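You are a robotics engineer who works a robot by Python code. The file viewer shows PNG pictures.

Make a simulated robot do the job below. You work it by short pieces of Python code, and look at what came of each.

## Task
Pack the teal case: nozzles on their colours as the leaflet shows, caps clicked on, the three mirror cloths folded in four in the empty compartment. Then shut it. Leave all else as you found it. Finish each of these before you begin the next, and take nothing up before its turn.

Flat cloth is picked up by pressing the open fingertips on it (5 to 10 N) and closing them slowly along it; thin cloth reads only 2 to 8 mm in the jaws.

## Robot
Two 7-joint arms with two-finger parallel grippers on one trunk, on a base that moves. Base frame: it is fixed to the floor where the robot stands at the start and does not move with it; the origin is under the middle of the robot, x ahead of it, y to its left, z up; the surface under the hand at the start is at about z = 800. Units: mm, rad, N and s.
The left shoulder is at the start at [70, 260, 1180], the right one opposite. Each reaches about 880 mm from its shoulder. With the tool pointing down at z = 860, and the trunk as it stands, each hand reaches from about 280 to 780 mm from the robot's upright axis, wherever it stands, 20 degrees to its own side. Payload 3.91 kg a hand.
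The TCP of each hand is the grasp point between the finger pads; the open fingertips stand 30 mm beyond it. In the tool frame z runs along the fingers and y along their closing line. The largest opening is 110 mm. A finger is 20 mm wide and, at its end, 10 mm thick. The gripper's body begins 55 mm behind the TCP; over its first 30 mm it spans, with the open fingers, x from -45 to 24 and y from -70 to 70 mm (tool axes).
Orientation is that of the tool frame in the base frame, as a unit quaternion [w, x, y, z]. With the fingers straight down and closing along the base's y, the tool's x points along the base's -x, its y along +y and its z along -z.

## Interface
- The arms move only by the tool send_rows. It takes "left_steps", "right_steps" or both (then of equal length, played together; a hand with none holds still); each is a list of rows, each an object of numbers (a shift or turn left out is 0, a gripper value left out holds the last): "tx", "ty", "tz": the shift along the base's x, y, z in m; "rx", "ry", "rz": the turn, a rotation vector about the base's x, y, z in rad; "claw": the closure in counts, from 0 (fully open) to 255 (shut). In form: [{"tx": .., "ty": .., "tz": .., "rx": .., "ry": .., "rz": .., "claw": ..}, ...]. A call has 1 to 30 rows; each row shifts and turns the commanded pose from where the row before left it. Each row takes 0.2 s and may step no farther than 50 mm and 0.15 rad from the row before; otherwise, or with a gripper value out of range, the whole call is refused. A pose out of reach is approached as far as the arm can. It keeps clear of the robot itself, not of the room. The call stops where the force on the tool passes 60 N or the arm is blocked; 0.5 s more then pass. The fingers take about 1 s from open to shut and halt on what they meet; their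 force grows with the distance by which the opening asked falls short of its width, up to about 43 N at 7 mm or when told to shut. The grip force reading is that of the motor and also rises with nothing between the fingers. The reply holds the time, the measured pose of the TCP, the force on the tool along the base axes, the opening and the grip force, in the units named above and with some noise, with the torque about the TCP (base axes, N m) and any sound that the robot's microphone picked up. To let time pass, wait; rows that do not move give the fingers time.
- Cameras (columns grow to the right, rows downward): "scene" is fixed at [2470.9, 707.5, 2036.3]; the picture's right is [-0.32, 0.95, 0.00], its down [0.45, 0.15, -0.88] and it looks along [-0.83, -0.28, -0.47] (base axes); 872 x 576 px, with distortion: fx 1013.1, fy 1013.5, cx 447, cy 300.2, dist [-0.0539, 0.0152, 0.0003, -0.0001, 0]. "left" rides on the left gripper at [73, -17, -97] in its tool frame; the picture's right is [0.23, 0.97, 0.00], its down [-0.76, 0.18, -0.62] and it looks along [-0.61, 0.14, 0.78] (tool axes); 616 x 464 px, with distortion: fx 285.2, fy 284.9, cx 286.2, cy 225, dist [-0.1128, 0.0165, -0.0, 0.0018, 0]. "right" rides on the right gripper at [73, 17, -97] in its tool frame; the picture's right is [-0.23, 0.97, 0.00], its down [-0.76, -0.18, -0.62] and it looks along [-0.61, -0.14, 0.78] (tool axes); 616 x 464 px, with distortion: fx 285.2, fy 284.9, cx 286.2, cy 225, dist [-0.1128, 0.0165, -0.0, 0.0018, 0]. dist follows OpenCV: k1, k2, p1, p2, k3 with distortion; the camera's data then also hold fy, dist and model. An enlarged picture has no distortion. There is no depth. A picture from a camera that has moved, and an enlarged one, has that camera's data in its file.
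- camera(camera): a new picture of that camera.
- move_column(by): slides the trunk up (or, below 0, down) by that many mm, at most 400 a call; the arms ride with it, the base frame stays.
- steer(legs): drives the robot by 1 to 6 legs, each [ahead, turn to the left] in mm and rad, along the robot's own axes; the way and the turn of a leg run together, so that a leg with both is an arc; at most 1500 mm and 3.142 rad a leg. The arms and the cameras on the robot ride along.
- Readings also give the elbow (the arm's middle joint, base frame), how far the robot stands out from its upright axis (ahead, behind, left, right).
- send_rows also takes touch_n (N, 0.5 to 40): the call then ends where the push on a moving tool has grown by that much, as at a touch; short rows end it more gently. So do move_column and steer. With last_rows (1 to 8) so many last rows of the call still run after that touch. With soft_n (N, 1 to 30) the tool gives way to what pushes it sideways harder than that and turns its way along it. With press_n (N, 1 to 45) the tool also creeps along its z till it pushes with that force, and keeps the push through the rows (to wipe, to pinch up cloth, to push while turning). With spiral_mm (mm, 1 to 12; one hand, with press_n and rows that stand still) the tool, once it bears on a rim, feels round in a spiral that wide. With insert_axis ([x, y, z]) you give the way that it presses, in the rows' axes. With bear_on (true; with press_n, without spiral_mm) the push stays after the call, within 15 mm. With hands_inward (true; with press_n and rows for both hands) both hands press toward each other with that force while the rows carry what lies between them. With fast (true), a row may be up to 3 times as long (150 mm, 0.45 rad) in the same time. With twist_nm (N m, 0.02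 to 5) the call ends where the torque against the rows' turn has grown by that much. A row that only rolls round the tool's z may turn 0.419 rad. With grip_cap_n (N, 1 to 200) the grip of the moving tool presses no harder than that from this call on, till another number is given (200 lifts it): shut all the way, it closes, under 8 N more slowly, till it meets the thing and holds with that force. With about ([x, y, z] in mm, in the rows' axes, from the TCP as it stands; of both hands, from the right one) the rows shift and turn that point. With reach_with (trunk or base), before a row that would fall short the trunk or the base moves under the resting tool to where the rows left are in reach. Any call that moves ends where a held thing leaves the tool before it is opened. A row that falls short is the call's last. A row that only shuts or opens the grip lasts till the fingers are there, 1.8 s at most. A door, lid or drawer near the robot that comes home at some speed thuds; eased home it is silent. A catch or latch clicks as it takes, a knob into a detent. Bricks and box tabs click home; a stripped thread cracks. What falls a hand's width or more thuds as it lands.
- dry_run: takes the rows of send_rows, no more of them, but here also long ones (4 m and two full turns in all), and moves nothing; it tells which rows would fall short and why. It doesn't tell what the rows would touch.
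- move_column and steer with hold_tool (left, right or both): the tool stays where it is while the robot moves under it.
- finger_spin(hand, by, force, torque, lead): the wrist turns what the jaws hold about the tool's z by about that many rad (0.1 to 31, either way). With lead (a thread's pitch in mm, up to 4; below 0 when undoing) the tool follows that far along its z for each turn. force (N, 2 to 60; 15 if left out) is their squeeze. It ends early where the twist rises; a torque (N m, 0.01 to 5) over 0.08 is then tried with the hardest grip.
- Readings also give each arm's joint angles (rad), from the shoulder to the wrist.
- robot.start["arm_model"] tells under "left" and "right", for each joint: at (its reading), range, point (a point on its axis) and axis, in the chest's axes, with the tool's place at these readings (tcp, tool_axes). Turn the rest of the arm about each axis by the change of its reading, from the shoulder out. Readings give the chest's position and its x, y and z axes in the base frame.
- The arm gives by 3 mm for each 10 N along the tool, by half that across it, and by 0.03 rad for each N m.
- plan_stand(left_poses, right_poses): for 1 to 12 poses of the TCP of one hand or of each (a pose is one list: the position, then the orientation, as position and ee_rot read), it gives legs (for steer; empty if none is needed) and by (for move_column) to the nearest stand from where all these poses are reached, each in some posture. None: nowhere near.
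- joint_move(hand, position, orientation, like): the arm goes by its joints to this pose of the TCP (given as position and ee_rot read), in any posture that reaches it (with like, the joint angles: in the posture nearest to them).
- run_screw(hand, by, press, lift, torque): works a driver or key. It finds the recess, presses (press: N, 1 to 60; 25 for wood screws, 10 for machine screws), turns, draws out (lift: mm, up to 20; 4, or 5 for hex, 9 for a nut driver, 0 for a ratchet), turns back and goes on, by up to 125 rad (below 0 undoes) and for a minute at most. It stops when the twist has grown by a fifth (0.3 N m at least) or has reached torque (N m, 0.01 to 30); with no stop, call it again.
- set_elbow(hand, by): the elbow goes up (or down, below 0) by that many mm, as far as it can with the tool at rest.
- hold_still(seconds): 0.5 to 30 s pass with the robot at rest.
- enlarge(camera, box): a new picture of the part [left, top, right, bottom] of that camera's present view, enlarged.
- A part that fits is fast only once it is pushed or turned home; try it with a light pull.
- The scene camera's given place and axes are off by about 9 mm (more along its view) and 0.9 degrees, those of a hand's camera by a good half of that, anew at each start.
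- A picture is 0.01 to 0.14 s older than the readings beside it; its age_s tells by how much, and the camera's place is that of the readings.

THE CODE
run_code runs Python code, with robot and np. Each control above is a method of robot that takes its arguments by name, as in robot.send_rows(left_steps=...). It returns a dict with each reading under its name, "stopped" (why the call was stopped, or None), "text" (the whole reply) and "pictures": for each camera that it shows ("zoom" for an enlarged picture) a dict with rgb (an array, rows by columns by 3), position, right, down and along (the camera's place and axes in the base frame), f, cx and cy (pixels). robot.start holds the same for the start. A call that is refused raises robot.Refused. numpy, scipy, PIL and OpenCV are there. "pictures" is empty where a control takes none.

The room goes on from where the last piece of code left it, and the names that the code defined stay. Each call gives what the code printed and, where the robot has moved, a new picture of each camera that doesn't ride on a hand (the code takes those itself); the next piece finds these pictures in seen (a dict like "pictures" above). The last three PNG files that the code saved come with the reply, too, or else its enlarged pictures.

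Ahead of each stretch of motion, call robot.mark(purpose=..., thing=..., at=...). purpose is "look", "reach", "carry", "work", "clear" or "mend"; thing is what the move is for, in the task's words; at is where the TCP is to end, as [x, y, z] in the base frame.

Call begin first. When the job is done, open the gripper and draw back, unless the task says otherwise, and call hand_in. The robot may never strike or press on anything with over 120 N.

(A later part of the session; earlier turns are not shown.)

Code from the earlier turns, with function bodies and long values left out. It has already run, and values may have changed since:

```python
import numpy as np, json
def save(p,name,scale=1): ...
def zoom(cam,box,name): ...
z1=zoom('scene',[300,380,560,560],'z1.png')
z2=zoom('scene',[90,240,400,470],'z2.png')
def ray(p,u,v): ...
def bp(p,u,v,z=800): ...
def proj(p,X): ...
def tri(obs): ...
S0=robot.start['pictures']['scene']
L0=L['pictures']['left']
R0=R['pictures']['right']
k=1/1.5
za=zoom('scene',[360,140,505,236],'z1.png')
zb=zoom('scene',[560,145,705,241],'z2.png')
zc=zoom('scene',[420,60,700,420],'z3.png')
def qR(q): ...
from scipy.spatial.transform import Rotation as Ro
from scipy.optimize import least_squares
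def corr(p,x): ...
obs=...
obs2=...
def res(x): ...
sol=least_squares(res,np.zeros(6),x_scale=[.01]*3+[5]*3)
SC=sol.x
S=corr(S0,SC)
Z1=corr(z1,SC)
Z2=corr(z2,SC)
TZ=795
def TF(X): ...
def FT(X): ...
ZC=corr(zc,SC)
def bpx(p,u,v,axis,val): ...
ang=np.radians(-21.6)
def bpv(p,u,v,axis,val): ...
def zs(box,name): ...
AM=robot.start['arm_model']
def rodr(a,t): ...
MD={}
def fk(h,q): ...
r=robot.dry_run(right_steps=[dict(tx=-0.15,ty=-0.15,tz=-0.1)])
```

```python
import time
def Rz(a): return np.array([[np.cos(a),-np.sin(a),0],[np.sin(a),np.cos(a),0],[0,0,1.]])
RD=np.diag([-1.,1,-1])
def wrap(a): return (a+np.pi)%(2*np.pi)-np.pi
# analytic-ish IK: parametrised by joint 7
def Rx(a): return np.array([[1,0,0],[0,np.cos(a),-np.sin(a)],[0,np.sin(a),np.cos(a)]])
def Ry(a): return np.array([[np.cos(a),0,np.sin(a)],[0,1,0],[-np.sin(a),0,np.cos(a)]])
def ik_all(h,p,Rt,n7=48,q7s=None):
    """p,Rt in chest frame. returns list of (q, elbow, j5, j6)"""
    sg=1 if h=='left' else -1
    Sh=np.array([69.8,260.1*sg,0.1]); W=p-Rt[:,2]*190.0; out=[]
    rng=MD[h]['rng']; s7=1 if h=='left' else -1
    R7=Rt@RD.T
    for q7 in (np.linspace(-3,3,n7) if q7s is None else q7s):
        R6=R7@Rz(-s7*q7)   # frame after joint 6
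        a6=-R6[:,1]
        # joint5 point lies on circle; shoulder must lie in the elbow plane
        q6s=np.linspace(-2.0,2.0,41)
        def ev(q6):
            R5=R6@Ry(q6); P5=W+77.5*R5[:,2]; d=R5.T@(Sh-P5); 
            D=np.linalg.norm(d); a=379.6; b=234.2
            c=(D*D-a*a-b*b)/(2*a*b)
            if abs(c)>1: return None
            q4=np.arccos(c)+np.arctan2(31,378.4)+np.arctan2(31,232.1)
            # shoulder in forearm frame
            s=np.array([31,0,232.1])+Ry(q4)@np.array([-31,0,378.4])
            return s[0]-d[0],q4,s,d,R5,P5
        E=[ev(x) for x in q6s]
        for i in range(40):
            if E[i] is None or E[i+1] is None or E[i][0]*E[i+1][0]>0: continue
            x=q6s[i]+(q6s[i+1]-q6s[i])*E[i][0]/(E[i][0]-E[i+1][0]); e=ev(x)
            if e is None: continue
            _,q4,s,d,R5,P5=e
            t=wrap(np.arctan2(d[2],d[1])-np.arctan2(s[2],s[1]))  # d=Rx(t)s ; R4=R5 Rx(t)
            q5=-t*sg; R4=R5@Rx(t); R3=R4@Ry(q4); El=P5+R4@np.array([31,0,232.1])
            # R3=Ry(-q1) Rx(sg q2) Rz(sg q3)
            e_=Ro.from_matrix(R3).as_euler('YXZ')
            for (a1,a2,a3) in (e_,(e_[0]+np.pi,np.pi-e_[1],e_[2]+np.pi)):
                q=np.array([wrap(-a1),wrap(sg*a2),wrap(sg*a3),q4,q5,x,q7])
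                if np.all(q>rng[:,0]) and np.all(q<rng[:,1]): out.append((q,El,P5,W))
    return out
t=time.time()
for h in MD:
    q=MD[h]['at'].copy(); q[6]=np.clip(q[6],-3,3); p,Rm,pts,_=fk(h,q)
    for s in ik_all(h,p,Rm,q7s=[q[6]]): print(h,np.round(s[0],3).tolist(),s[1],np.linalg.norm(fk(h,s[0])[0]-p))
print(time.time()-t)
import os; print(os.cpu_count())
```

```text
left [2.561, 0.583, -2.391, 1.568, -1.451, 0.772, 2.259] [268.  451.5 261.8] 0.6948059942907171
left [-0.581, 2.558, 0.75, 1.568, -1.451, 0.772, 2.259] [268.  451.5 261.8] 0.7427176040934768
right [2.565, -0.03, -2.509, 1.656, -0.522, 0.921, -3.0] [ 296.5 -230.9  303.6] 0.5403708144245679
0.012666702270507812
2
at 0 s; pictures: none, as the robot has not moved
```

```python
def boxd(P,c,Rm,hs):
    d=np.abs((P-c)@Rm)-hs; return np.linalg.norm(np.maximum(d,0),axis=-1)+np.minimum(d.max(axis=-1),0)
la=np.radians(-9)
HG=np.array([790,457,857.])
OBS={'lid':(HG+Ry(la)@np.array([-23,0,108]),Ry(la),np.array([23,178,108.])),
     'handle':(HG+Ry(la)@np.array([-18,0,236]),Ry(la),np.array([7,58,22.])),
     'leaf':(np.array([635,150,928.]),Ry(np.radians(-27.7)),np.array([4,210,151.])),
     'wall':(np.array([500,-580,1000.]),np.eye(3),np.array([2000,100,1500.]))}
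def arm_spheres(Sh,El,P5,W):
    P=[Sh+(El-Sh)*t for t in (.3,.5,.7,.85)]+[El]+[El+(P5-El)*t for t in (.25,.5,.75)]+[P5,(P5+W)/2,W]
    return np.array(P),np.array([55,55,55,58,70,55,50,52,58,50,50.])
def clear(h,sol,stand,skipW=True):
    q,El,P5,W=sol; sg=1 if h=='left' else -1
    P,r=arm_spheres(np.array([69.8,260*sg,0]),El,P5,W)
    dtr=(boxd(P[2:],np.array([0,0,-55.]),np.eye(3),np.array([110,178,130.]))-r[2:]).min()
    dhd=(boxd(P[2:],np.array([10,0,200.]),np.eye(3),np.array([60,60,130.]))-r[2:]).min()
    PT=P@Rz(stand[2]).T+np.array([stand[0],stand[1],stand[3]])
    n=-1 if skipW else None
    d=min((boxd(PT[:n],*o)-r[:n]).min() for o in OBS.values())
    return d,min(dtr,dhd)
def sols(h,stand,pT,RT,n7=24):
    Rs=Rz(stand[2]); p=Rs.T@(np.array(pT,float)-np.array([stand[0],stand[1],stand[3]]))
    return ik_all(h,p,Rs.T@RT,n7)
def best(h,stand,pT,RT,n7=24):
    b=None
    for s in sols(h,stand,pT,RT,n7):
        d,dt=clear(h,s,stand); rng=MD[h]['rng']; mg=np.minimum(s[0]-rng[:,0],rng[:,1]-s[0])[:6].min()
        sc=min(d,dt,mg*200,60)
        if b is None or sc>b[0]: b=(sc,d,dt,mg,s)
    return b
PEG=dict(red=(953.7,502.8),green=(951.4,585.6),white=(892,545.6),blue=(829.7,503),yellow=(828.2,587.4))
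ITEMS=dict(red=(461,-55),yel=(444,56),blue=(475,198),white=(476,457),c1=(557,-190),c2=(606,-141),c3=(484,560),c4=(635,519),c5=(677,643))
TG=[(*v,860) for v in PEG.values()]+[(*v,850) for v in ITEMS.values()]
t=time.time(); rows=[]
for h,hds in (('left',(-20,-45,-70)),('right',(45,70,90))):
  for hd in hds:
    for (u,v) in ((240,150),(240,280),(290,220),(340,280)):
      for z in (1280,1400):
        st=(u,v,np.radians(hd),z); sc=[]
        for p in TG:
            b=best(h,st,p,RD,12); sc.append(-99 if b is None else int(b[0]))
        print(h,hd,u,v,z,sc)
print(time.time()-t)
```

```text
left -20 240 150 1280 [42, 43, 30, 25, 24, -99, -99, -99, -99, -99, -99, -10, 8, -11]
left -20 240 150 1400 [3, -99, 59, 23, 24, 12, 54, 60, 19, -99, -99, 60, 45, 24]
left -20 240 280 1280 [60, 50, 60, -99, 27, -99, -99, -99, -99, -99, -99, -99, -99, -18]
left -20 240 280 1400 [40, 17, 60, 30, 27, -99, 8, 47, 60, -99, -99, 60, 56, 24]
left -20 290 220 1280 [60, 14, 59, 31, 19, -99, -99, -99, -99, -99, -99, -99, -99, -99]
left -20 290 220 1400 [60, 60, 58, 32, 24, -99, 27, 47, 55, -99, -99, 60, 45, 24]
left -20 340 280 1280 [10, 60, 24, 16, -99, -99, -99, -99, -99, -99, -99, -99, -99, -99]
left -20 340 280 1400 [60, 60, 60, 40, 33, -99, 7, 30, 57, -99, -99, 58, 26, 13]
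left -45 240 150 1280 [55, 46, 60, 30, 26, -99, -99, -99, 6, 43, 46, -99, -99, -11]
left -45 240 150 1400 [60, 60, 60, 24, 23, 23, 38, 16, 43, 42, 34, 60, 0, -6]
left -45 240 280 1280 [35, 51, 60, 4, 29, -99, -99, -99, -99, -99, 26, -99, -99, -18]
left -45 240 280 1400 [60, 60, 60, 33, 28, 18, 35, 32, 45, -99, 0, 60, 16, 13]
left -45 290 220 1280 [60, 60, 60, 33, 26, 18, -99, -99, -99, 7, 41, -99, -99, -12]
left -45 290 220 1400 [60, 60, 60, 41, 41, 10, 32, -4, 60, 4, 44, -8, 11, 0]
left -45 340 280 1280 [60, 60, 60, -99, 33, -26, -99, -99, -99, -99, -64, 5, -99, -99]
left -45 340 280 1400 [60, 60, 60, 39, 33, -23, -22, -17, 27, -99, 0, 60, 1, 1]
left -70 240 150 1280 [41, 46, 60, 19, 23, -99, -99, -99, -99, 9, -99, 40, -99, -9]
left -70 240 150 1400 [60, -99, 60, 27, 25, 16, 4, 3, 51, 60, 55, 18, 9, 16]
left -70 240 280 1280 [60, 60, 60, 28, 4, -99, -99, -99, -99, 33, 23, -99, -99, -18]
left -70 240 280 1400 [42, 60, 7, 20, 2, 33, 14, -9, -99, 60, 42, 59, -3, -15]
left -70 290 220 1280 [60, 50, 15, -99, 3, 2, -99, -99, -99, 32, -99, -99, -99, -99]
left -70 290 220 1400 [37, 60, 20, 1, 16, 25, -25, -52, 3, 60, 53, 31, -33, 6]
left -70 340 280 1280 [60, 18, 17, 24, -99, 0, -99, -99, -99, 30, 26, -99, -99, -99]
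left -70 340 280 1400 [25, 24, 10, 4, 8, 39, -49, -78, 21, 60, 50, -31, 13, -20]
right 45 240 150 1280 [-99, -99, -99, 9, -99, -99, -99, 9, 3, -99, -99, 2, 33, -99]
right 45 240 150 1400 [-99, -99, -99, -99, -99, 16, -5, 9, 39, 5, 26, 5, 26, -99]
right 45 240 280 1280 [41, -38, 55, 24, 24, 7, -99, -99, -99, -99, 19, 17, 0, -4]
right 45 240 280 1400 [-99, -99, 3, 29, 19, 30, 27, 3, 15, -4, 28, 57, 23, -7]
right 45 290 220 1280 [60, -99, 50, 27, 19, -99, -99, -99, -99, -99, -99, -1, -9, -1]
right 45 290 220 1400 [-99, -99, -10, 33, -24, 49, -45, -45, 0, 53, 35, 10, 25, -8]
right 45 340 280 1280 [60, 58, 52, -99, 2, -99, -99, -99, -99, -99, -99, 9, -99, -11]
right 45 340 280 1400 [60, 22, 60, 35, 34, 45, -99, -37, 23, 60, 48, 2, -9, -7]
right 70 240 150 1280 [60, -45, 53, 29, 21, -99, -99, -99, -99, 60, -99, 55, -99, -5]
right 70 240 150 1400 [12, -99, 35, 32, 22, -41, -38, -43, 33, 19, 55, 52, 21, 18]
right 70 240 280 1280 [60, 60, 60, -99, 23, -99, -99, -99, -99, -99, -99, -99, -99, -15]
right 70 240 280 1400 [60, 60, 60, 40, 35, 40, -53, 11, 12, 57, 48, 37, -6, -9]
right 70 290 220 1280 [60, 51, 52, 16, -99, -99, -99, -99, 7, 60, 19, -99, -99, -15]
right 70 290 220 1400 [60, 60, 60, 36, 39, -51, 13, -39, 3, 36, 44, 50, -19, 8]
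right 70 340 280 1280 [60, 59, 39, 1, 27, -99, -99, -99, -99, 28, 46, 39, -99, -99]
right 70 340 280 1400 [60, 60, 60, 32, 41, 19, 14, 21, 5, 55, 44, 4, -41, -17]
right 90 240 150 1280 [60, 60, 56, 27, 27, -99, -99, -99, -99, -99, -99, -99, -99, -9]
right 90 240 150 1400 [60, 52, 60, 37, 30, 11, -99, -22, 43, 17, 46, 28, 22, 8]
right 90 240 280 1280 [60, 60, 60, 31, 22, -99, -99, -99, -99, -99, 17, -99, -99, -12]
right 90 240 280 1400 [60, 60, 60, 38, 37, 14, 11, -30, -4, 12, 40, 60, 9, 0]
right 90 290 220 1280 [60, 60, 52, -99, 26, -99, -99, -99, -99, -99, -99, -99, -99, -99]
right 90 290 220 1400 [60, 60, 60, 38, 34, -99, -48, -70, 3, 28, 5, 25, -34, -6]
right 90 340 280 1280 [60, 60, 1, -99, -99, -99, -99, -99, -99, -99, -99, -99, -99, -99]
right 90 340 280 1400 [60, 60, 60, 45, 44, -6, 3, 10, -44, 6, 36, -23, -73, -3]
5.6976423263549805
at 0 s; pictures: none, as the robot has not moved
```

```python
ITEMS['green?']=(450,-170)
def tiltT(dirdeg,deg):
    d=np.radians(dirdeg); ax=np.array([-np.sin(d),np.cos(d),0]); return rodr(ax,np.radians(deg))  # wrist leans toward dir
TG=[(k,(*v,865),RD) for k,v in PEG.items()]+[(k,(*v,850 if k[0]!='c' else 828),RD if k!='c5' else tiltT(150,10)@RD) for k,v in ITEMS.items()]
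print([t[0] for t in TG])
t=time.time(); rows=[]
for hd in (-25,-32,-39,-46,-53):
  for u in (200,240,280):
    for v in (60,110,160,210):
        st=(u,v,np.radians(hd),1425); sc=[]
        for k_,p,RT in TG:
            b=best('left',st,p,RT,24); sc.append(-99 if b is None else int(b[0]))
        rows.append((min(sc),hd,u,v,sc))
for r in sorted(rows,reverse=True)[:14]: print(r)
print(time.time()-t)
```

```text
['red', 'green', 'white', 'blue', 'yellow', 'red', 'yel', 'blue', 'white', 'c1', 'c2', 'c3', 'c4', 'c5', 'green?']
(30, -46, 240, 160, [60, 60, 60, 42, 39, 38, 30, 43, 60, 41, 42, 60, 30, 46, 32])
(26, -53, 200, 210, [60, 60, 60, 33, 26, 43, 49, 60, 60, 43, 39, 60, 28, 44, 45])
(19, -53, 240, 160, [60, 60, 60, 42, 25, 23, 19, 55, 58, 60, 45, 60, 37, 42, 53])
(18, -39, 280, 110, [60, 60, 60, 35, 42, 23, 18, 23, 60, 37, 45, 60, 37, 42, 22])
(17, -53, 240, 210, [60, 60, 60, 44, 39, 40, 37, 17, 38, 37, 42, 60, 25, 41, 33])
(14, -53, 280, 110, [60, 60, 60, 26, 25, 30, 14, 60, 60, 60, 49, 60, 43, 51, 47])
(13, -53, 280, 160, [60, 60, 60, 29, 27, 41, 13, 24, 60, 60, 47, 60, 36, 40, 40])
(7, -39, 240, 160, [60, 60, 60, 39, 37, 34, 37, 57, 60, 7, 39, 60, 26, 40, 15])
(5, -39, 280, 160, [60, 60, 60, 40, 34, 17, 28, 7, 60, 6, 41, 60, 25, 39, 5])
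(4, -32, 280, 110, [60, 60, 60, 42, 39, 18, 28, 39, 60, 12, 42, 60, 28, 46, 4])
(2, -46, 280, 110, [60, 60, 60, 28, 40, 28, 2, 60, 60, 60, 47, 60, 35, 47, 37])
(1, -53, 280, 210, [60, 60, 60, 31, 26, 30, 22, 1, 60, 35, 44, 60, 39, 43, 25])
(-5, -46, 200, 210, [60, 60, 60, 35, 33, 34, 52, 60, 60, -5, 27, 60, 42, 43, 21])
(-10, -46, 240, 210, [60, 60, 60, 41, 40, 31, 32, 38, 60, -10, 35, 60, 25, 42, 14])
15.710943460464478
at 0 s; pictures: none, as the robot has not moved
```

```python
def show(h,st,p,RT,n7=30,br=None):
    for s in sols(h,st,p,RT,n7):
        if br is not None and (s[0][1]>1.5708)!=br: continue
        d,dt=clear(h,s,st); print('   ',np.round(s[0],2).tolist(),'el',np.round(s[1]).tolist(),int(d),int(dt))
st=(240,160,np.radians(-46),1425)
for k_,p,RT in TG:
    print(k_,p); show('left',st,p,RT,19,False)
```

```text
622.0, -97.0] 24 280
    [-0.01, 1.46, -1.43, 1.27, -0.13, 0.18, 2.33] el [74.0, 633.0, -73.0] 20 287
red (461, -55, 850)
    [0.99, -0.04, -2.02, 1.53, -1.12, -0.56, -2.33] el [378.0, 218.0, -218.0] 24 128
    [1.27, -0.31, -2.56, 1.6, -0.68, -0.31, -2.0] el [402.0, 130.0, -129.0] 47 137
    [0.15, -0.05, -1.16, 1.5, 1.3, -1.69, 0.67] el [137.0, 212.0, -371.0] 4 33
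    [0.09, -0.01, -1.07, 1.58, 0.87, -1.66, 1.0] el [118.0, 228.0, -375.0] 5 43
    [0.04, 0.0, -0.94, 1.62, 0.41, -1.65, 1.33] el [102.0, 237.0, -378.0] 11 48
    [0.0, -0.01, -0.79, 1.64, -0.08, -1.65, 1.67] el [93.0, 234.0, -378.0] 19 47
    [-0.0, -0.05, -0.64, 1.61, -0.56, -1.66, 2.0] el [93.0, 222.0, -377.0] 15 41
    [0.02, -0.11, -0.52, 1.55, -1.01, -1.67, 2.33] el [103.0, 204.0, -374.0] -3 33
    [0.06, -0.17, -0.42, 1.46, -1.43, -1.7, 2.67] el [121.0, 184.0, -368.0] -15 23
yel (444, 56, 850)
    [1.05, -0.05, -2.36, 1.86, -0.98, -0.71, -2.0] el [385.0, 219.0, -208.0] 30 133
    [0.08, 0.24, -1.42, 1.84, 1.23, -1.69, 1.0] el [105.0, 320.0, -373.0] -50 90
    [-0.06, 0.25, -1.16, 1.89, 0.65, -1.65, 1.33] el [60.0, 329.0, -374.0] -26 96
    [-0.16, 0.22, -0.91, 1.91, 0.07, -1.63, 1.67] el [27.0, 321.0, -373.0] 2 90
    [-0.23, 0.14, -0.67, 1.9, -0.52, -1.64, 2.0] el [7.0, 294.0, -374.0] 30 75
    [-0.25, 0.01, -0.44, 1.85, -1.1, -1.68, 2.33] el [3.0, 252.0, -374.0] 11 53
blue (475, 198, 850)
    [0.68, 0.46, -2.06, 2.09, -1.14, -1.12, -2.33] el [281.0, 405.0, -281.0] -23 134
    [-0.28, 0.46, -1.17, 2.07, 1.35, -1.47, 0.67] el [-18.0, 403.0, -342.0] 27 134
    [-0.39, 0.48, -1.0, 2.1, 0.87, -1.46, 1.0] el [-47.0, 413.0, -329.0] 43 136
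    [-0.47, 0.47, -0.8, 2.11, 0.37, -1.45, 1.33] el [-70.0, 414.0, -320.0] 43 138
    [-0.52, 0.43, -0.61, 2.11, -0.14, -1.45, 1.67] el [-84.0, 404.0, -318.0] 21 131
    [-0.53, 0.37, -0.44, 2.11, -0.64, -1.46, 2.0] el [-88.0, 385.0, -324.0] -2 119
    [-0.5, 0.29, -0.3, 2.09, -1.13, -1.47, 2.33] el [-81.0, 359.0, -336.0] -22 104
white (476, 457, 850)
    [0.19, -0.39, 2.05, 2.01, 0.79, -1.58, -2.0] el [123.0, 140.0, -357.0] 4 9
    [0.32, -0.34, 2.34, 2.03, 0.18, -1.57, -1.67] el [164.0, 153.0, -353.0] 24 12
    [-0.93, -0.21, 0.88, 2.0, -1.05, -0.9, 1.0] el [-219.0, 205.0, -240.0] 109 -5
    [-1.08, 0.88, -0.52, 2.03, 0.17, -0.75, 1.67] el [-141.0, 544.0, -141.0] 98 220
    [-0.05, 1.08, -2.08, 2.01, 0.78, -0.83, 2.0] el [45.0, 583.0, -200.0] 53 231
c1 (557, -190, 828)
    [0.98, -0.19, -1.83, 0.71, -1.04, -0.28, -3.0] el [368.0, 158.0, -211.0] 49 114
    [1.11, -0.26, -2.27, 0.82, -0.86, 0.02, -2.67] el [382.0, 141.0, -179.0] 58 123
    [0.36, -0.39, -0.45, 0.88, 0.72, -1.31, 0.67] el [217.0, 104.0, -313.0] 24 16
    [0.35, -0.31, -0.54, 0.96, 0.41, -1.4, 1.0] el [216.0, 131.0, -326.0] 3 20
    [0.36, -0.25, -0.56, 0.99, 0.07, -1.42, 1.33] el [221.0, 152.0, -331.0] -17 25
    [0.39, -0.21, -0.56, 0.98, -0.27, -1.41, 1.67] el [234.0, 166.0, -329.0] -39 34
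    [0.46, -0.18, -0.6, 0.92, -0.6, -1.36, 2.0] el [257.0, 176.0, -320.0] -44 46
    [0.56, -0.15, -0.72, 0.82, -0.86, -1.23, 2.33] el [287.0, 182.0, -301.0] -20 63
    [0.7, -0.14, -0.99, 0.71, -1.04, -0.98, 2.67] el [322.0, 181.0, -272.0] 6 83
    [0.85, -0.16, -1.43, 0.67, -1.1, -0.61, 3.0] el [351.0, 170.0, -239.0] 31 102
c2 (606, -141, 828)
    [0.97, 0.03, -1.76, 0.98, -1.06, -0.38, -3.0] el [380.0, 240.0, -218.0] 42 134
    [1.15, -0.06, -2.25, 1.07, -0.82, -0.09, -2.67] el [406.0, 212.0, -170.0] 38 145
    [0.31, -0.33, -0.37, 1.03, 0.93, -1.35, 0.33] el [205.0, 129.0, -330.0] -9 16
    [0.28, -0.24, -0.46, 1.11, 0.65, -1.44, 0.67] el [198.0, 158.0, -343.0] -17 19
    [0.27, -0.17, -0.47, 1.16, 0.31, -1.48, 1.0] el [195.0, 180.0, -349.0] -37 25
    [0.28, -0.13, -0.45, 1.18, -0.06, -1.49, 1.33] el [200.0, 196.0, -351.0] -52 32
    [0.32, -0.1, -0.43, 1.15, -0.43, -1.47, 1.67] el [213.0, 208.0, -348.0] -49 40
    [0.38, -0.07, -0.46, 1.08, -0.75, -1.42, 2.0] el [236.0, 219.0, -339.0] -46 51
    [0.48, -0.03, -0.58, 1.0, -1.01, -1.3, 2.33] el [267.0, 231.0, -323.0] -25 67
    [0.62, 0.02, -0.86, 0.93, -1.16, -1.06, 2.67] el [305.0, 243.0, -297.0] 16 89
    [0.8, 0.05, -1.32, 0.93, -1.17, -0.7, 3.0] el [348.0, 248.0, -258.0] 41 115
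c3 (484, 560, 828)
    [-0.01, -0.05, 2.0, 1.62, 1.47, -1.6, -2.67] el [53.0, 268.0, -379.0] 18 63
    [0.04, -0.1, 2.06, 1.69, 1.08, -1.59, -2.33] el [69.0, 248.0, -380.0] 23 54
    [0.08, -0.13, 2.17, 1.74, 0.64, -1.58, -2.0] el [84.0, 234.0, -379.0] 25 47
    [0.12, -0.14, 2.3, 1.76, 0.18, -1.58, -1.67] el [95.0, 230.0, -378.0] 20 45
    [0.14, -0.12, 2.44, 1.76, -0.29, -1.58, -1.33] el [99.0, 236.0, -378.0] 13 47
    [0.13, -0.07, 2.56, 1.73, -0.75, -1.58, -1.0] el [93.0, 249.0, -379.0] 9 54
    [-0.74, -0.18, 1.35, 1.66, -1.25, -0.85, 0.67] el [-180.0, 223.0, -284.0] 190 2
    [-1.09, 0.07, 0.73, 1.72, -0.83, -0.58, 1.0] el [-253.0, 305.0, -195.0] 185 67
    [-0.67, 1.14, -1.38, 1.74, 0.56, -0.48, 2.0] el [-40.0, 591.0, -150.0] 134 259
c4 (635, 519, 828)
    [0.49, 0.32, 2.29, 1.6, 1.42, -1.0, -3.0] el [218.0, 400.0, -320.0] -46 139
    [-0.03, -0.04, 1.45, 1.62, 1.35, -1.6, -2.0] el [63.0, 277.0, -379.0] -31 68
    [-0.02, -0.1, 1.51, 1.68, 0.96, -1.59, -1.67] el [64.0, 253.0, -380.0] -29 56
    [0.0, -0.14, 1.62, 1.72, 0.52, -1.58, -1.33] el [69.0, 236.0, -379.0] -15 48
    [0.03, -0.16, 1.75, 1.74, 0.05, -1.58, -1.0] el [75.0, 229.0, -379.0] -5 45
    [0.05, -0.14, 1.89, 1.73, -0.41, -1.58, -0.67] el [79.0, 235.0, -379.0] 1 48
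    [0.06, -0.1, 2.0, 1.69, -0.86, -1.59, -0.33] el [79.0, 251.0, -380.0] 7 55
    [0.05, -0.04, 2.07, 1.63, -1.26, -1.59, 0.0] el [72.0, 273.0, -379.0] 5 66
    [-0.82, 0.32, 0.78, 1.65, -1.13, -0.74, 1.33] el [-173.0, 401.0, -256.0] 30 125
    [-1.04, 0.69, 0.3, 1.71, -0.71, -0.51, 1.67] el [-161.0, 509.0, -170.0] 17 201
    [-1.04, 1.1, -0.24, 1.74, -0.25, -0.39, 2.0] el [-70.0, 594.0, -116.0] 10 260
    [-0.02, 1.35, -1.76, 1.74, 0.22, -0.39, 2.33] el [62.0, 622.0, -114.0] 3 280
c5 (677, 643, 828)
    [0.16, 0.51, 2.24, 1.11, 1.29, -1.28, -2.67] el [103.0, 467.0, -317.0] -55 174
    [0.1, 0.39, 2.07, 1.18, 1.1, -1.45, -2.33] el [91.0, 430.0, -339.0] -42 152
    [0.08, 0.31, 2.02, 1.26, 0.8, -1.52, -2.0] el [85.0, 402.0, -352.0] -41 136
    [0.07, 0.26, 2.05, 1.32, 0.44, -1.55, -1.67] el [81.0, 383.0, -359.0] -61 125
    [0.06, 0.23, 2.11, 1.35, 0.04, -1.56, -1.33] el [76.0, 373.0, -363.0] -64 120
    [0.03, 0.23, 2.18, 1.33, -0.36, -1.56, -1.0] el [65.0, 371.0, -363.0] -55 119
    [-0.01, 0.25, 2.22, 1.28, -0.73, -1.53, -0.67] el [47.0, 376.0, -361.0] -36 121
    [-0.09, 0.26, 2.21, 1.2, -1.05, -1.47, -0.33] el [19.0, 382.0, -356.0] -7 124
    [-0.22, 0.27, 2.07, 1.12, -1.27, -1.33, 0.0] el [-21.0, 387.0, -346.0] 33 124
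    [-0.41, 0.27, 1.76, 1.1, -1.32, -1.03, 0.33] el [-77.0, 391.0, -325.0] 56 123
    [-0.66, 0.33, 1.3, 1.15, -1.2, -0.62, 0.67] el [-138.0, 410.0, -280.0] 45 132
    [-0.91, 0.47, 0.85, 1.23, -0.94, -0.28, 1.0] el [-175.0, 453.0, -217.0] 33 162
    [-1.09, 0.68, 0.46, 1.3, -0.6, -0.05, 1.33] el [-172.0, 507.0, -158.0] 25 200
    [-1.09, 1.14, -0.46, 1.34, 0.19, 0.05, 2.0] el [-68.0, 599.0, -103.0] 24 264
    [-0.51, 1.28, -1.46, 1.3, 0.58, -0.05, 2.33] el [5.0, 614.0, -121.0] 23 275
green? (450, -170, 850)
    [0.74, -0.21, -1.36, 0.93, -1.27, -0.86, -3.0] el [319.0, 152.0, -265.0] 18 79
    [0.96, -0.26, -1.86, 1.0, -1.14, -0.43, -2.67] el [358.0, 136.0, -214.0] 58 106
    [1.15, -0.37, -2.31, 1.09, -0.89, -0.1, -2.33] el [376.0, 102.0, -159.0] 94 119
    [0.22, -0.32, -0.86, 1.14, 0.7, -1.51, 1.0] el [165.0, 119.0, -339.0] 53 3
    [0.22, -0.27, -0.84, 1.2, 0.34, -1.54, 1.33] el [168.0, 138.0, -346.0] 36 8
    [0.23, -0.24, -0.79, 1.22, -0.05, -1.55, 1.67] el [174.0, 149.0, -348.0] 24 12
    [0.27, -0.23, -0.74, 1.19, -0.43, -1.54, 2.0] el [188.0, 153.0, -345.0] 12 15
    [0.33, -0.23, -0.72, 1.12, -0.78, -1.5, 2.33] el [210.0, 154.0, -336.0] 0 22
    [0.43, -0.23, -0.79, 1.03, -1.07, -1.4, 2.67] el [241.0, 154.0, -322.0] -8 34
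    [0.57, -0.21, -1.01, 0.95, -1.24, -1.17, 3.0] el [281.0, 155.0, -298.0] -2 55
at 0 s; pictures: none, as the robot has not moved
```

```python
def show2(h,st,p,RT,n7=31,th=15):
    o=[]
    for s in sols(h,st,p,RT,n7):
        if s[0][1]>1.5708: continue
        d,dt=clear(h,s,st)
        if min(d,dt)>th: o.append(f"  {np.round(s[0][:6],1).tolist()} el{np.round(s[1]).astype(int).tolist()} {int(d)}")
    print('\n'.join(o))
for st in ((330,250,np.radians(-10),1400),(250,260,np.radians(-35),1400)):
  print('STAND',st)
  for k_,p,RT in TG[1:5:2]:
    print(k_,p); show2('left',st,p,RT,37)
```

```text
STAND (330, 250, np.float64(-0.17453292519943295), 1400)
green (951.4, 585.6, 865)
  [1.3, 0.1, 2.4, 1.0, 0.7, 0.2] el[430, 313, -108] 119
  [1.3, 0.0, 2.2, 0.9, 0.9, 0.1] el[425, 300, -127] 104
  [1.2, 0.0, 2.0, 0.9, 1.0, -0.0] el[418, 290, -148] 81
  [1.1, -0.0, 1.7, 0.8, 1.2, -0.2] el[408, 284, -170] 56
  [1.0, -0.0, 1.4, 0.8, 1.2, -0.5] el[396, 281, -192] 32
  [0.7, 0.5, -0.4, 0.7, -1.3, -0.9] el[312, 438, -233] 26
  [0.8, 0.6, -0.7, 0.7, -1.3, -0.7] el[322, 449, -211] 48
  [0.9, 0.6, -1.0, 0.8, -1.2, -0.4] el[333, 457, -189] 69
  [1.0, 0.6, -1.4, 0.8, -1.1, -0.2] el[344, 462, -167] 88
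  [1.1, 0.6, -1.7, 0.9, -1.0, -0.0] el[356, 463, -145] 107
  [1.2, 0.6, -2.0, 0.9, -0.9, 0.1] el[368, 460, -124] 118
  [1.3, 0.6, -2.3, 1.0, -0.7, 0.2] el[380, 452, -105] 124
  [1.4, 0.5, -2.5, 1.0, -0.5, 0.3] el[392, 440, -89] 124
blue (829.7, 503, 865)
  [1.3, -0.3, 2.3, 1.6, 0.8, -0.2] el[423, 169, -105] 34
  [0.8, 0.8, -1.3, 1.5, -1.3, -0.5] el[291, 497, -199] 38
  [1.1, 0.7, -1.8, 1.6, -1.0, -0.3] el[332, 496, -141] 36
  [1.3, 0.7, -2.3, 1.6, -0.7, -0.2] el[371, 471, -93] 33
STAND (250, 260, np.float64(-0.6108652381980153), 1400)
green (951.4, 585.6, 865)
  [1.2, 0.6, 2.4, 0.9, 0.9, 0.1] el[349, 487, -121] 114
  [1.2, 0.5, 2.3, 0.9, 1.0, 0.0] el[349, 475, -142] 93
  [1.1, 0.5, 2.0, 0.8, 1.1, -0.2] el[345, 465, -163] 70
  [1.0, 0.5, 1.8, 0.7, 1.2, -0.4] el[338, 456, -184] 46
  [0.9, 0.4, 1.6, 0.7, 1.3, -0.6] el[328, 448, -205] 22
  [0.3, 0.8, 0.3, 0.7, -1.3, -1.0] el[183, 536, -235] 23
  [0.4, 0.9, -0.0, 0.7, -1.3, -0.7] el[187, 551, -214] 44
  [0.4, 1.0, -0.4, 0.7, -1.2, -0.5] el[192, 564, -193] 64
  [0.5, 1.0, -0.7, 0.8, -1.2, -0.2] el[198, 574, -172] 83
  [0.7, 1.1, -1.1, 0.8, -1.0, -0.1] el[206, 581, -150] 101
  [0.8, 1.1, -1.5, 0.9, -0.9, 0.1] el[216, 585, -130] 114
  [1.0, 1.1, -1.9, 1.0, -0.8, 0.2] el[229, 586, -110] 123
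  [1.2, 1.1, -2.2, 1.0, -0.6, 0.3] el[245, 584, -94] 123
  [1.3, 1.0, -2.5, 1.1, -0.4, 0.3] el[262, 577, -81] 123
blue (829.7, 503, 865)
  [1.3, 0.3, 2.4, 1.6, 0.8, -0.3] el[414, 380, -107] 35
  [1.2, 0.1, 2.1, 1.6, 1.1, -0.4] el[406, 335, -159] 39
  [1.0, 0.0, 1.8, 1.5, 1.3, -0.6] el[375, 304, -221] 22
  [0.1, 1.0, -0.3, 1.5, -1.3, -0.5] el[112, 576, -207] 33
  [0.4, 1.2, -1.0, 1.6, -1.0, -0.4] el[147, 602, -147] 35
  [1.0, 1.2, -1.8, 1.6, -0.7, -0.2] el[194, 606, -97] 33
  [1.4, 1.1, -2.5, 1.6, -0.5, -0.1] el[246, 591, -60] 31
at 0 s; pictures: none, as the robot has not moved
```

```python
def Rq(Rm):
    q=Ro.from_matrix(Rm).as_quat(); return [float(q[3]),float(q[0]),float(q[1]),float(q[2])]
RF=np.diag([1.,-1,-1])
def RT(yaw_deg): return Rz(np.radians(yaw_deg))@RF      # table frame; yaw = direction of the camera side
def B(Rt): return Rz(ang)@Rt
q0=np.array(robot.start['left_joint angles'])
for zt in (1330,):
  st0=(0,0,-ang,zt)
  for pT in ((476,457,1230),(476,457,850)):
    print(pT); show('left',st0,pT,RT(0),37,False)
```

```text
(476, 457, 1230)
    [2.19, 0.3, -2.3, 1.34, -1.2, 0.68, -1.0] el [382.0, 352.0, 196.0] 357 183
    [2.29, 0.23, -2.56, 1.42, -0.88, 0.8, -0.83] el [368.0, 330.0, 225.0] 356 173
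    [2.27, -0.28, 2.52, 1.4, 0.97, 0.77, 0.17] el [368.0, 172.0, 218.0] 364 131
    [2.15, -0.36, 2.23, 1.31, 1.3, 0.63, 0.33] el [383.0, 151.0, 185.0] 367 132
(476, 457, 850)
    [0.61, -0.0, 0.13, 1.07, -0.63, -1.7, -3.0] el [311.0, 264.0, -293.0] 112 100
    [0.64, 0.01, 0.15, 1.02, -0.82, -1.68, -2.83] el [319.0, 269.0, -286.0] 115 106
    [0.67, 0.03, 0.16, 0.95, -1.0, -1.66, -2.67] el [329.0, 276.0, -277.0] 117 114
    [0.71, 0.06, 0.12, 0.87, -1.15, -1.61, -2.5] el [339.0, 286.0, -266.0] 118 124
    [0.76, 0.1, 0.03, 0.79, -1.28, -1.52, -2.33] el [351.0, 298.0, -252.0] 118 135
    [0.82, 0.15, -0.14, 0.72, -1.37, -1.36, -2.17] el [364.0, 312.0, -234.0] 117 148
    [0.89, 0.21, -0.41, 0.68, -1.42, -1.12, -2.0] el [377.0, 326.0, -213.0] 112 161
    [0.98, 0.26, -0.77, 0.68, -1.41, -0.81, -1.83] el [390.0, 336.0, -189.0] 104 173
    [1.08, 0.3, -1.16, 0.73, -1.36, -0.49, -1.67] el [402.0, 344.0, -164.0] 95 183
    [1.18, 0.31, -1.51, 0.81, -1.26, -0.22, -1.5] el [412.0, 347.0, -139.0] 86 190
    [1.28, 0.31, -1.83, 0.89, -1.13, -0.0, -1.33] el [422.0, 346.0, -113.0] 80 195
    [1.37, 0.28, -2.1, 0.96, -0.97, 0.16, -1.17] el [430.0, 340.0, -89.0] 77 197
    [1.45, 0.24, -2.35, 1.02, -0.79, 0.27, -1.0] el [437.0, 329.0, -67.0] 77 197
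    [1.49, -0.24, 2.51, 1.06, 0.66, 0.34, 0.17] el [439.0, 188.0, -54.0] 90 165
    [1.43, -0.29, 2.27, 1.01, 0.85, 0.24, 0.33] el [432.0, 174.0, -73.0] 88 159
    [1.34, -0.33, 2.02, 0.94, 1.02, 0.12, 0.5] el [424.0, 164.0, -96.0] 84 153
    [1.25, -0.35, 1.73, 0.86, 1.17, -0.06, 0.67] el [416.0, 160.0, -121.0] 78 147
    [1.15, -0.35, 1.4, 0.78, 1.29, -0.29, 0.83] el [406.0, 161.0, -146.0] 61 140
    [1.04, -0.32, 1.02, 0.71, 1.38, -0.58, 1.0] el [395.0, 166.0, -171.0] 40 133
    [0.94, -0.28, 0.64, 0.68, 1.42, -0.9, 1.17] el [383.0, 174.0, -196.0] 20 125
    [0.86, -0.22, 0.3, 0.69, 1.41, -1.2, 1.33] el [371.0, 186.0, -219.0] 15 118
    [0.79, -0.16, 0.05, 0.74, 1.35, -1.42, 1.5] el [358.0, 201.0, -240.0] 24 111
    [0.74, -0.11, -0.1, 0.82, 1.24, -1.55, 1.67] el [346.0, 215.0, -256.0] 38 106
    [0.7, -0.07, -0.17, 0.9, 1.11, -1.63, 1.83] el [335.0, 227.0, -269.0] 52 102
    [0.66, -0.05, -0.19, 0.97, 0.95, -1.67, 2.0] el [325.0, 236.0, -280.0] 65 98
    [0.63, -0.03, -0.18, 1.03, 0.76, -1.69, 2.17] el [316.0, 244.0, -288.0] 77 95
    [0.6, -0.02, -0.15, 1.08, 0.57, -1.7, 2.33] el [309.0, 249.0, -295.0] 83 93
    [0.58, -0.01, -0.11, 1.12, 0.36, -1.71, 2.5] el [304.0, 252.0, -299.0] 89 92
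    [0.57, -0.01, -0.05, 1.13, 0.15, -1.71, 2.67] el [301.0, 254.0, -301.0] 95 91
    [0.57, -0.01, 0.0, 1.14, -0.06, -1.71, 2.83] el [300.0, 256.0, -302.0] 100 92
    [0.58, -0.01, 0.05, 1.13, -0.28, -1.71, 3.0] el [302.0, 258.0, -300.0] 105 93
at 0 s; pictures: none, as the robot has not moved
```

```python
def famscore(h,p,Rt=RF):
    b=None
    for s in ik_all(h,np.array(p,float),Rt,61):
        q=s[0]
        if q[1]>1.5708 or q[2]>-0.9: continue
        f=s[1]-s[3]
        if f[2]<150: continue
        rng=MD[h]['rng']; mg=np.minimum(q-rng[:,0],rng[:,1]-q)[:6].min()
        if b is None or mg>b[0]: b=(mg,q,s[1])
    return b
for dz in (-120,-220,-320,-470,-570):
    print('dz',dz)
    for az in (-30,-15,0,20,40,60):
        o=[]
        for d in (260,320,380,450,520,580):
            p=(70+d*np.cos(np.radians(az)),260+d*np.sin(np.radians(az)),dz); b=famscore('left',p)
            o.append('   --    ' if b is None else f'{b[0]:.2f}/{b[1][2]:.1f}')
        print('  ',az,o)
```

```text
dz -120
   -30 ['   --    ', '   --    ', '0.38/-1.9', '0.35/-2.2', '0.30/-2.2', '   --    ']
   -15 ['   --    ', '   --    ', '0.00/-2.6', '0.26/-2.3', '0.12/-2.4', '   --    ']
   0 ['   --    ', '   --    ', '0.04/-2.5', '0.19/-2.4', '   --    ', '   --    ']
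   20 ['   --    ', '   --    ', '   --    ', '   --    ', '   --    ', '   --    ']
   40 ['   --    ', '   --    ', '   --    ', '   --    ', '   --    ', '   --    ']
   60 ['   --    ', '   --    ', '   --    ', '   --    ', '   --    ', '   --    ']
dz -220
   -30 ['   --    ', '   --    ', '0.28/-1.9', '0.33/-2.2', '0.30/-2.2', '0.15/-2.3']
   -15 ['   --    ', '0.13/-2.3', '0.04/-2.5', '0.31/-2.3', '0.34/-2.2', '0.18/-2.4']
   0 ['   --    ', '   --    ', '0.18/-2.4', '0.31/-2.3', '0.32/-2.3', '0.13/-2.4']
   20 ['   --    ', '0.13/-2.3', '   --    ', '   --    ', '0.00/-2.6', '   --    ']
   40 ['   --    ', '   --    ', '   --    ', '   --    ', '   --    ', '   --    ']
   60 ['   --    ', '   --    ', '   --    ', '   --    ', '   --    ', '   --    ']
dz -320
   -30 ['0.01/-2.1', '   --    ', '0.21/-2.4', '0.39/-2.2', '0.30/-2.1', '0.17/-2.2']
   -15 ['0.02/-2.4', '   --    ', '0.33/-2.2', '0.41/-2.1', '0.37/-2.1', '0.35/-2.1']
   0 ['   --    ', '   --    ', '0.25/-2.0', '0.27/-2.0', '0.29/-2.0', '0.30/-2.3']
   20 ['   --    ', '   --    ', '   --    ', '0.22/-2.3', '0.31/-2.3', '0.33/-2.2']
   40 ['   --    ', '   --    ', '0.23/-2.3', '0.27/-2.3', '0.29/-2.2', '0.13/-2.4']
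   60 ['   --    ', '   --    ', '   --    ', '   --    ', '   --    ', '   --    ']
dz -470
   -30 ['0.06/-2.5', '0.36/-2.1', '0.40/-2.2', '0.39/-2.0', '0.28/-2.0', '0.05/-2.3']
   -15 ['0.35/-2.2', '0.26/-2.3', '0.37/-2.0', '0.43/-2.1', '0.45/-2.1', '0.31/-2.2']
   0 ['   --    ', '0.46/-2.1', '0.41/-2.2', '0.43/-2.0', '0.42/-2.1', '0.42/-2.1']
   20 ['0.37/-2.1', '0.30/-2.3', '0.40/-1.8', '0.51/-2.0', '0.47/-2.0', '0.46/-2.1']
   40 ['   --    ', '0.45/-1.6', '0.52/-1.8', '0.49/-2.1', '0.53/-2.0', '0.50/-2.0']
   60 ['   --    ', '   --    ', '0.64/-0.9', '0.61/-2.0', '0.59/-1.7', '0.57/-2.0']
dz -570
   -30 ['0.37/-2.0', '0.43/-2.1', '0.47/-2.1', '0.38/-2.0', '0.23/-1.2', '   --    ']
   -15 ['0.48/-2.0', '0.45/-1.9', '0.47/-2.1', '0.50/-2.0', '0.40/-1.7', '   --    ']
   0 ['0.54/-2.0', '0.54/-1.9', '0.53/-1.9', '0.56/-2.0', '0.54/-2.0', '   --    ']
   20 ['0.65/-1.9', '0.61/-1.8', '0.59/-1.8', '0.60/-1.9', '0.57/-1.9', '   --    ']
   40 ['0.66/-1.7', '0.69/-1.6', '0.66/-1.9', '0.65/-1.7', '0.68/-1.9', '   --    ']
   60 ['0.66/-1.0', '0.81/-1.5', '0.84/-1.4', '0.81/-1.5', '0.78/-1.7', '   --    ']
at 0 s; pictures: none, as the robot has not moved
```

```python
def jac(h,q):
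    p,Rm,pts,axs=fk(h,q); J=np.zeros((6,7)); J[:3]=np.cross(axs,p-pts).T/300; J[3:]=axs.T; return p,Rm,pts,J
def ikn(h,p,Rt,q0,fix=None,it=40):
    q=np.array(q0,float); idx=[i for i in range(7) if i!=fix]
    for _ in range(it):
        pp,Rm,pts,J=jac(h,q); e=np.r_[(p-pp)/300,Ro.from_matrix(Rt@Rm.T).as_rotvec()]
        if np.linalg.norm(e)<3e-3: return q
        Jr=J[:,idx]; d=Jr.T@np.linalg.solve(Jr@Jr.T+1e-3*np.eye(6),e); q[idx]+=d*min(1,0.4/np.abs(d).max())
    return None
def margin(h,q): rng=MD[h]['rng']; return np.minimum(q-rng[:,0],rng[:,1]-q)
for dz in (-170,-240,-400,-560):
    print('dz',dz)
    for az in (-30,-15,0,20,40,60):
        o=[]
        for d in (260,320,380,450,520,580):
            p=np.array((70+d*np.cos(np.radians(az)),260+d*np.sin(np.radians(az)),dz)); b=None
            for j3 in (-2.4,-2.2,-2.0,-1.8):
                q=ikn('left',p,RF,[1.5,0.4+np.radians(az),j3,1.5,-0.7,0,-0.7],2)
                if q is None: continue
                mg=margin('left',q)[:6].min()
                if b is None or mg>b[0]: b=(mg,j3)
            o.append('   --    ' if b is None else f'{b[0]:.2f}/{b[1]:.1f}')
        print('  ',az,o)
pc=np.array([611,250,1230-1400.]); q1=ikn('left',pc,B(RT(0)),[2,0.3,-2.3,1.4,-1,0.5,-1],2); print(q1)
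for t in np.linspace(0,1,11):
    p,Rm,pts,_=fk('left',q0+(q1-q0)*t); print(p,Rm[:,2],pts[3])
```

```text
dz -170
   -30 ['-0.06/-2.4', '0.14/-2.4', '0.36/-2.0', '0.43/-2.0', '0.33/-2.0', '0.18/-2.0']
   -15 ['-0.07/-2.4', '0.13/-2.4', '0.36/-2.2', '0.37/-2.2', '0.37/-2.2', '0.29/-2.2']
   0 ['-0.08/-2.4', '0.13/-2.4', '0.36/-2.2', '0.33/-2.2', '0.28/-2.2', '0.18/-2.2']
   20 ['-0.11/-2.4', '0.13/-2.4', '0.17/-2.4', '0.17/-2.4', '0.17/-2.4', '0.17/-2.4']
   40 ['-0.15/-2.4', '-0.12/-2.4', '-0.11/-2.4', '-0.05/-2.4', '0.02/-2.4', '0.04/-2.4']
   60 ['-0.59/-1.8', '-0.63/-1.8', '-0.60/-1.8', '-0.53/-1.8', '-0.36/-2.4', '-0.18/-2.4']
dz -240
   -30 ['-0.06/-2.4', '0.15/-2.4', '0.37/-2.0', '0.38/-2.0', '0.32/-2.0', '0.21/-2.0']
   -15 ['-0.06/-2.4', '0.14/-2.4', '0.37/-2.2', '0.37/-2.2', '0.37/-2.2', '0.36/-2.2']
   0 ['-0.07/-2.4', '0.14/-2.4', '0.37/-2.2', '0.37/-2.2', '0.35/-2.2', '0.28/-2.2']
   20 ['-0.09/-2.4', '0.14/-2.4', '0.21/-2.2', '0.22/-2.2', '0.22/-2.2', '0.20/-2.2']
   40 ['-0.12/-2.4', '0.00/-2.4', '0.04/-2.4', '0.11/-2.4', '0.17/-2.4', '0.17/-2.4']
   60 ['-0.34/-1.8', '-0.35/-1.8', '-0.32/-1.8', '-0.27/-1.8', '-0.17/-2.4', '0.00/-2.4']
dz -400
   -30 ['0.18/-2.2', '0.37/-2.2', '0.37/-2.2', '0.37/-2.2', '0.32/-2.0', '0.15/-1.8']
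   -15 ['0.18/-2.2', '0.37/-2.2', '0.37/-2.2', '0.37/-2.2', '0.37/-2.2', '0.37/-2.2']
   0 ['0.18/-2.2', '0.37/-2.2', '0.37/-2.2', '0.37/-2.2', '0.37/-2.2', '0.37/-2.2']
   20 ['0.18/-2.2', '0.37/-2.2', '0.37/-2.2', '0.37/-2.2', '0.37/-2.2', '0.37/-2.2']
   40 ['0.18/-2.2', '0.37/-2.2', '0.37/-2.0', '0.38/-2.0', '0.39/-2.0', '0.37/-2.2']
   60 ['0.18/-2.0', '0.37/-2.0', '0.45/-1.8', '0.42/-1.8', '0.42/-2.0', '0.42/-2.0']
dz -560
   -30 ['0.37/-2.2', '0.39/-2.0', '0.42/-2.0', '0.39/-2.0', '0.21/-1.8', '   --    ']
   -15 ['0.45/-2.0', '0.47/-2.0', '0.50/-2.0', '0.51/-2.0', '0.42/-2.0', '   --    ']
   0 ['0.55/-2.0', '0.56/-2.0', '0.57/-2.0', '0.57/-2.0', '0.54/-2.0', '   --    ']
   20 ['0.59/-1.8', '0.58/-1.8', '0.57/-1.8', '0.57/-2.0', '0.57/-2.0', '   --    ']
   40 ['0.63/-1.8', '0.75/-1.8', '0.72/-1.8', '0.68/-1.8', '0.62/-1.8', '   --    ']
   60 ['0.62/-1.8', '0.77/-1.8', '0.77/-1.8', '0.77/-1.8', '0.77/-1.8', '0.17/-2.4']
[ 2.1  0.3 -2.3  1.4 -1.1  0.6 -0.9]
[506.9 378.9  18.3] [ 0.  0. -1.] [267.3 450.6 262.5]
[459.6 510.9  31.8] [ 0.1 -0.1 -1. ] [179.6 523.5 250.5]
[403.9 598.9 -11. ] [ 0.2 -0.2 -1. ] [109.5 581.6 198. ]
[373.8 629.1 -94. ] [ 0.3 -0.4 -0.9] [ 74.6 620.6 118.9]
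[ 383.4  601.1 -184.6] [ 0.3 -0.5 -0.8] [ 83.2 638.   34. ]
[ 423.2  527.4 -252.9] [ 0.2 -0.7 -0.7] [132.1 633.  -34.3]
[ 471.9  430.2 -285.5] [ 0.1 -0.8 -0.7] [207.9 607.  -68.4]
[ 512.3  335.9 -287.5] [-0.1 -0.7 -0.7] [290.6 563.  -59.9]
[ 542.7  267.6 -270. ] [-0.2 -0.6 -0.8] [359.7 505.  -10.9]
[ 573.1  238.8 -235.3] [-0.2 -0.3 -0.9] [398.8 437.2  67.5]
[ 611.  250. -170.] [ 0. -0. -1.] [398.9 363.7 158.6]
at 0 s; pictures: none, as the robot has not moved
```

```python
pB=FT((450,470,1110)); q1=ikn('left',pB-np.array([0,0,1400.]),B(RT(0)),[2,0.3,-2.3,1.4,-1,0.5,-1],2); print(pB,q1)
for t in np.linspace(0,1,11):
    p,Rm,pts,_=fk('left',q0+(q1-q0)*t); print(TF(p+[0,0,1400]),Rm[:,2])
robot.mark(purpose='reach',thing='white nozzle',at=[float(x) for x in pB])
r=robot.move_column(by=220); print(r['text'])
```

```text
[ 591.4  271.3 1110. ] [ 1.9  0.4 -2.3  1.5 -1.   0.3 -0.9]
[ 331.8  538.9 1418.3] [ 0.  0. -1.]
[ 242.8  646.2 1424.6] [ 0.1 -0.  -1. ]
[ 158.   711.  1378.6] [ 0.2 -0.1 -1. ]
[ 111.5  731.5 1292.3] [ 0.2 -0.3 -0.9]
[ 118.2  711.6 1194. ] [ 0.2 -0.4 -0.9]
[ 169.8  659.7 1111.9] [ 0.2 -0.6 -0.8]
[ 242.7  588.6 1061.5] [ 0.1 -0.6 -0.8]
[ 312.7  516.2 1041.8] [-0.  -0.6 -0.8]
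[ 368.   462.7 1043.7] [-0.1 -0.5 -0.8]
[ 410.9  445.2 1063.2] [-0.1 -0.3 -0.9]
[ 449.8  470.  1110. ] [ 0. -0. -1.]
time: 3.2
left_position: [507.7, 379.7, 1417.0]
left_ee_rot: [0.0, 0.0, 1.0, 0.0]
left_wrist_force: [-0.3, -0.3, 0.2]
left_moment: [0.05, -0.04, 0.0]
left_grip_width: 110.2
left_finger_force: 0.1
left_joint angles: [-0.576, 2.56, 0.738, 1.569, -1.442, 0.777, 2.258]
left_elbow: [268.0, 451.0, 1662.0]
right_position: [520.2, -83.2, 1367.9]
right_ee_rot: [-0.001, -0.002, 1.0, 0.0]
right_wrist_force: [0.1, -0.1, 0.0]
right_moment: [0.0, 0.0, -0.01]
right_grip_width: 110.2
right_finger_force: 0.0
right_joint angles: [2.564, -0.03, -2.51, 1.656, -0.522, 0.922, -3.011]
right_elbow: [297.0, -230.0, 1703.0]
trunk travel left (down, up): [-910.0, 30.0]
robot x, y, heading: [-0.1, -1.0, -0.003]
stands out: [570.0, 280.0, 540.0, 320.0]
chest position: [0.6, 0.4, 1399.7]
chest axes: [[1.0, 0.0, -0.0004], [0.0, 1.0, -0.0003], [0.0004, 0.0003, 1.0]]
at 3 s; pictures: scene
```

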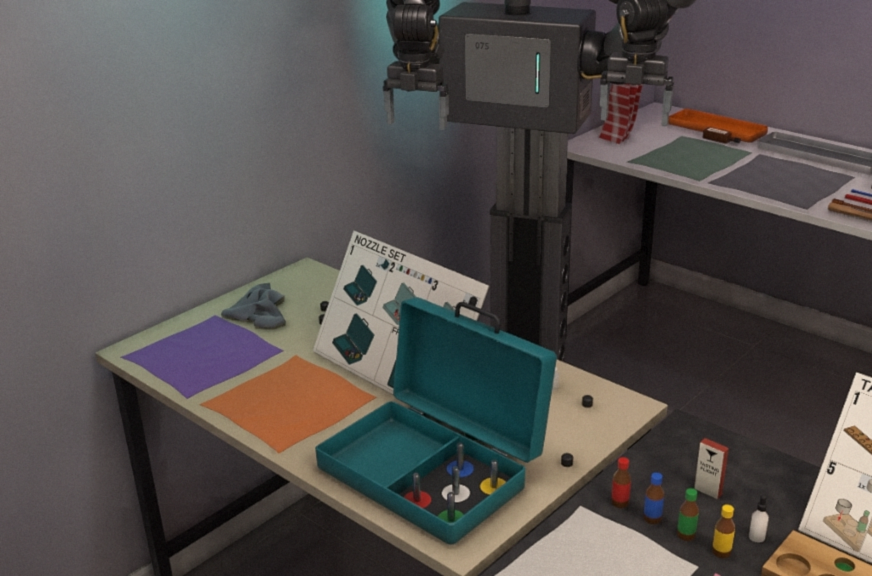

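```python
L1=robot.camera(camera='left')['pictures']['left']; R1=robot.camera(camera='right')['pictures']['right']
save(R1,'r.png',1.5)
pB=FT((450,470,1080)); q1=ikn('left',pB-np.array([0,0,1400.]),B(RT(0)),[2,0.3,-2.3,1.4,-1,0.5,-1],2)
try:
    r=robot.joint_move(hand='left',position=[float(x) for x in pB],orientation=Rq(B(RT(0))),like=[float(x) for x in q1]); print(r['text'])
    L2=robot.camera(camera='left')['pictures']['left']; save(L2,'l.png',1.5)
except robot.Refused as e: print('refused',e)
```

```text
time: 8.9
left_position: [591.7, 271.4, 1080.1]
left_ee_rot: [-0.002, 0.982, -0.188, 0.001]
left_wrist_force: [-0.2, -0.7, -0.2]
left_moment: [0.1, -0.02, 0.0]
left_grip_width: 110.2
left_finger_force: 0.1
left_joint angles: [1.791, 0.429, -2.258, 1.456, -1.0, 0.26, -0.916]
left_elbow: [420.0, 396.0, 1458.0]
right_position: [520.2, -83.8, 1369.3]
right_ee_rot: [-0.001, -0.002, 1.0, 0.0]
right_wrist_force: [0.2, 0.0, -0.3]
right_moment: [-0.01, 0.01, -0.01]
right_grip_width: 110.2
right_finger_force: 0.1
right_joint angles: [2.566, -0.03, -2.51, 1.655, -0.522, 0.923, -3.012]
right_elbow: [297.0, -231.0, 1703.0]
trunk travel left (down, up): [-910.0, 30.0]
robot x, y, heading: [-0.1, -1.0, -0.003]
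stands out: [690.0, 280.0, 480.0, 330.0]
chest position: [0.2, 0.0, 1399.7]
chest axes: [[1.0, 0.0, -0.0001], [0.0, 1.0, 0.0], [0.0001, 0.0, 1.0]]
at 9 s; pictures: scene, r.png, l.png
```

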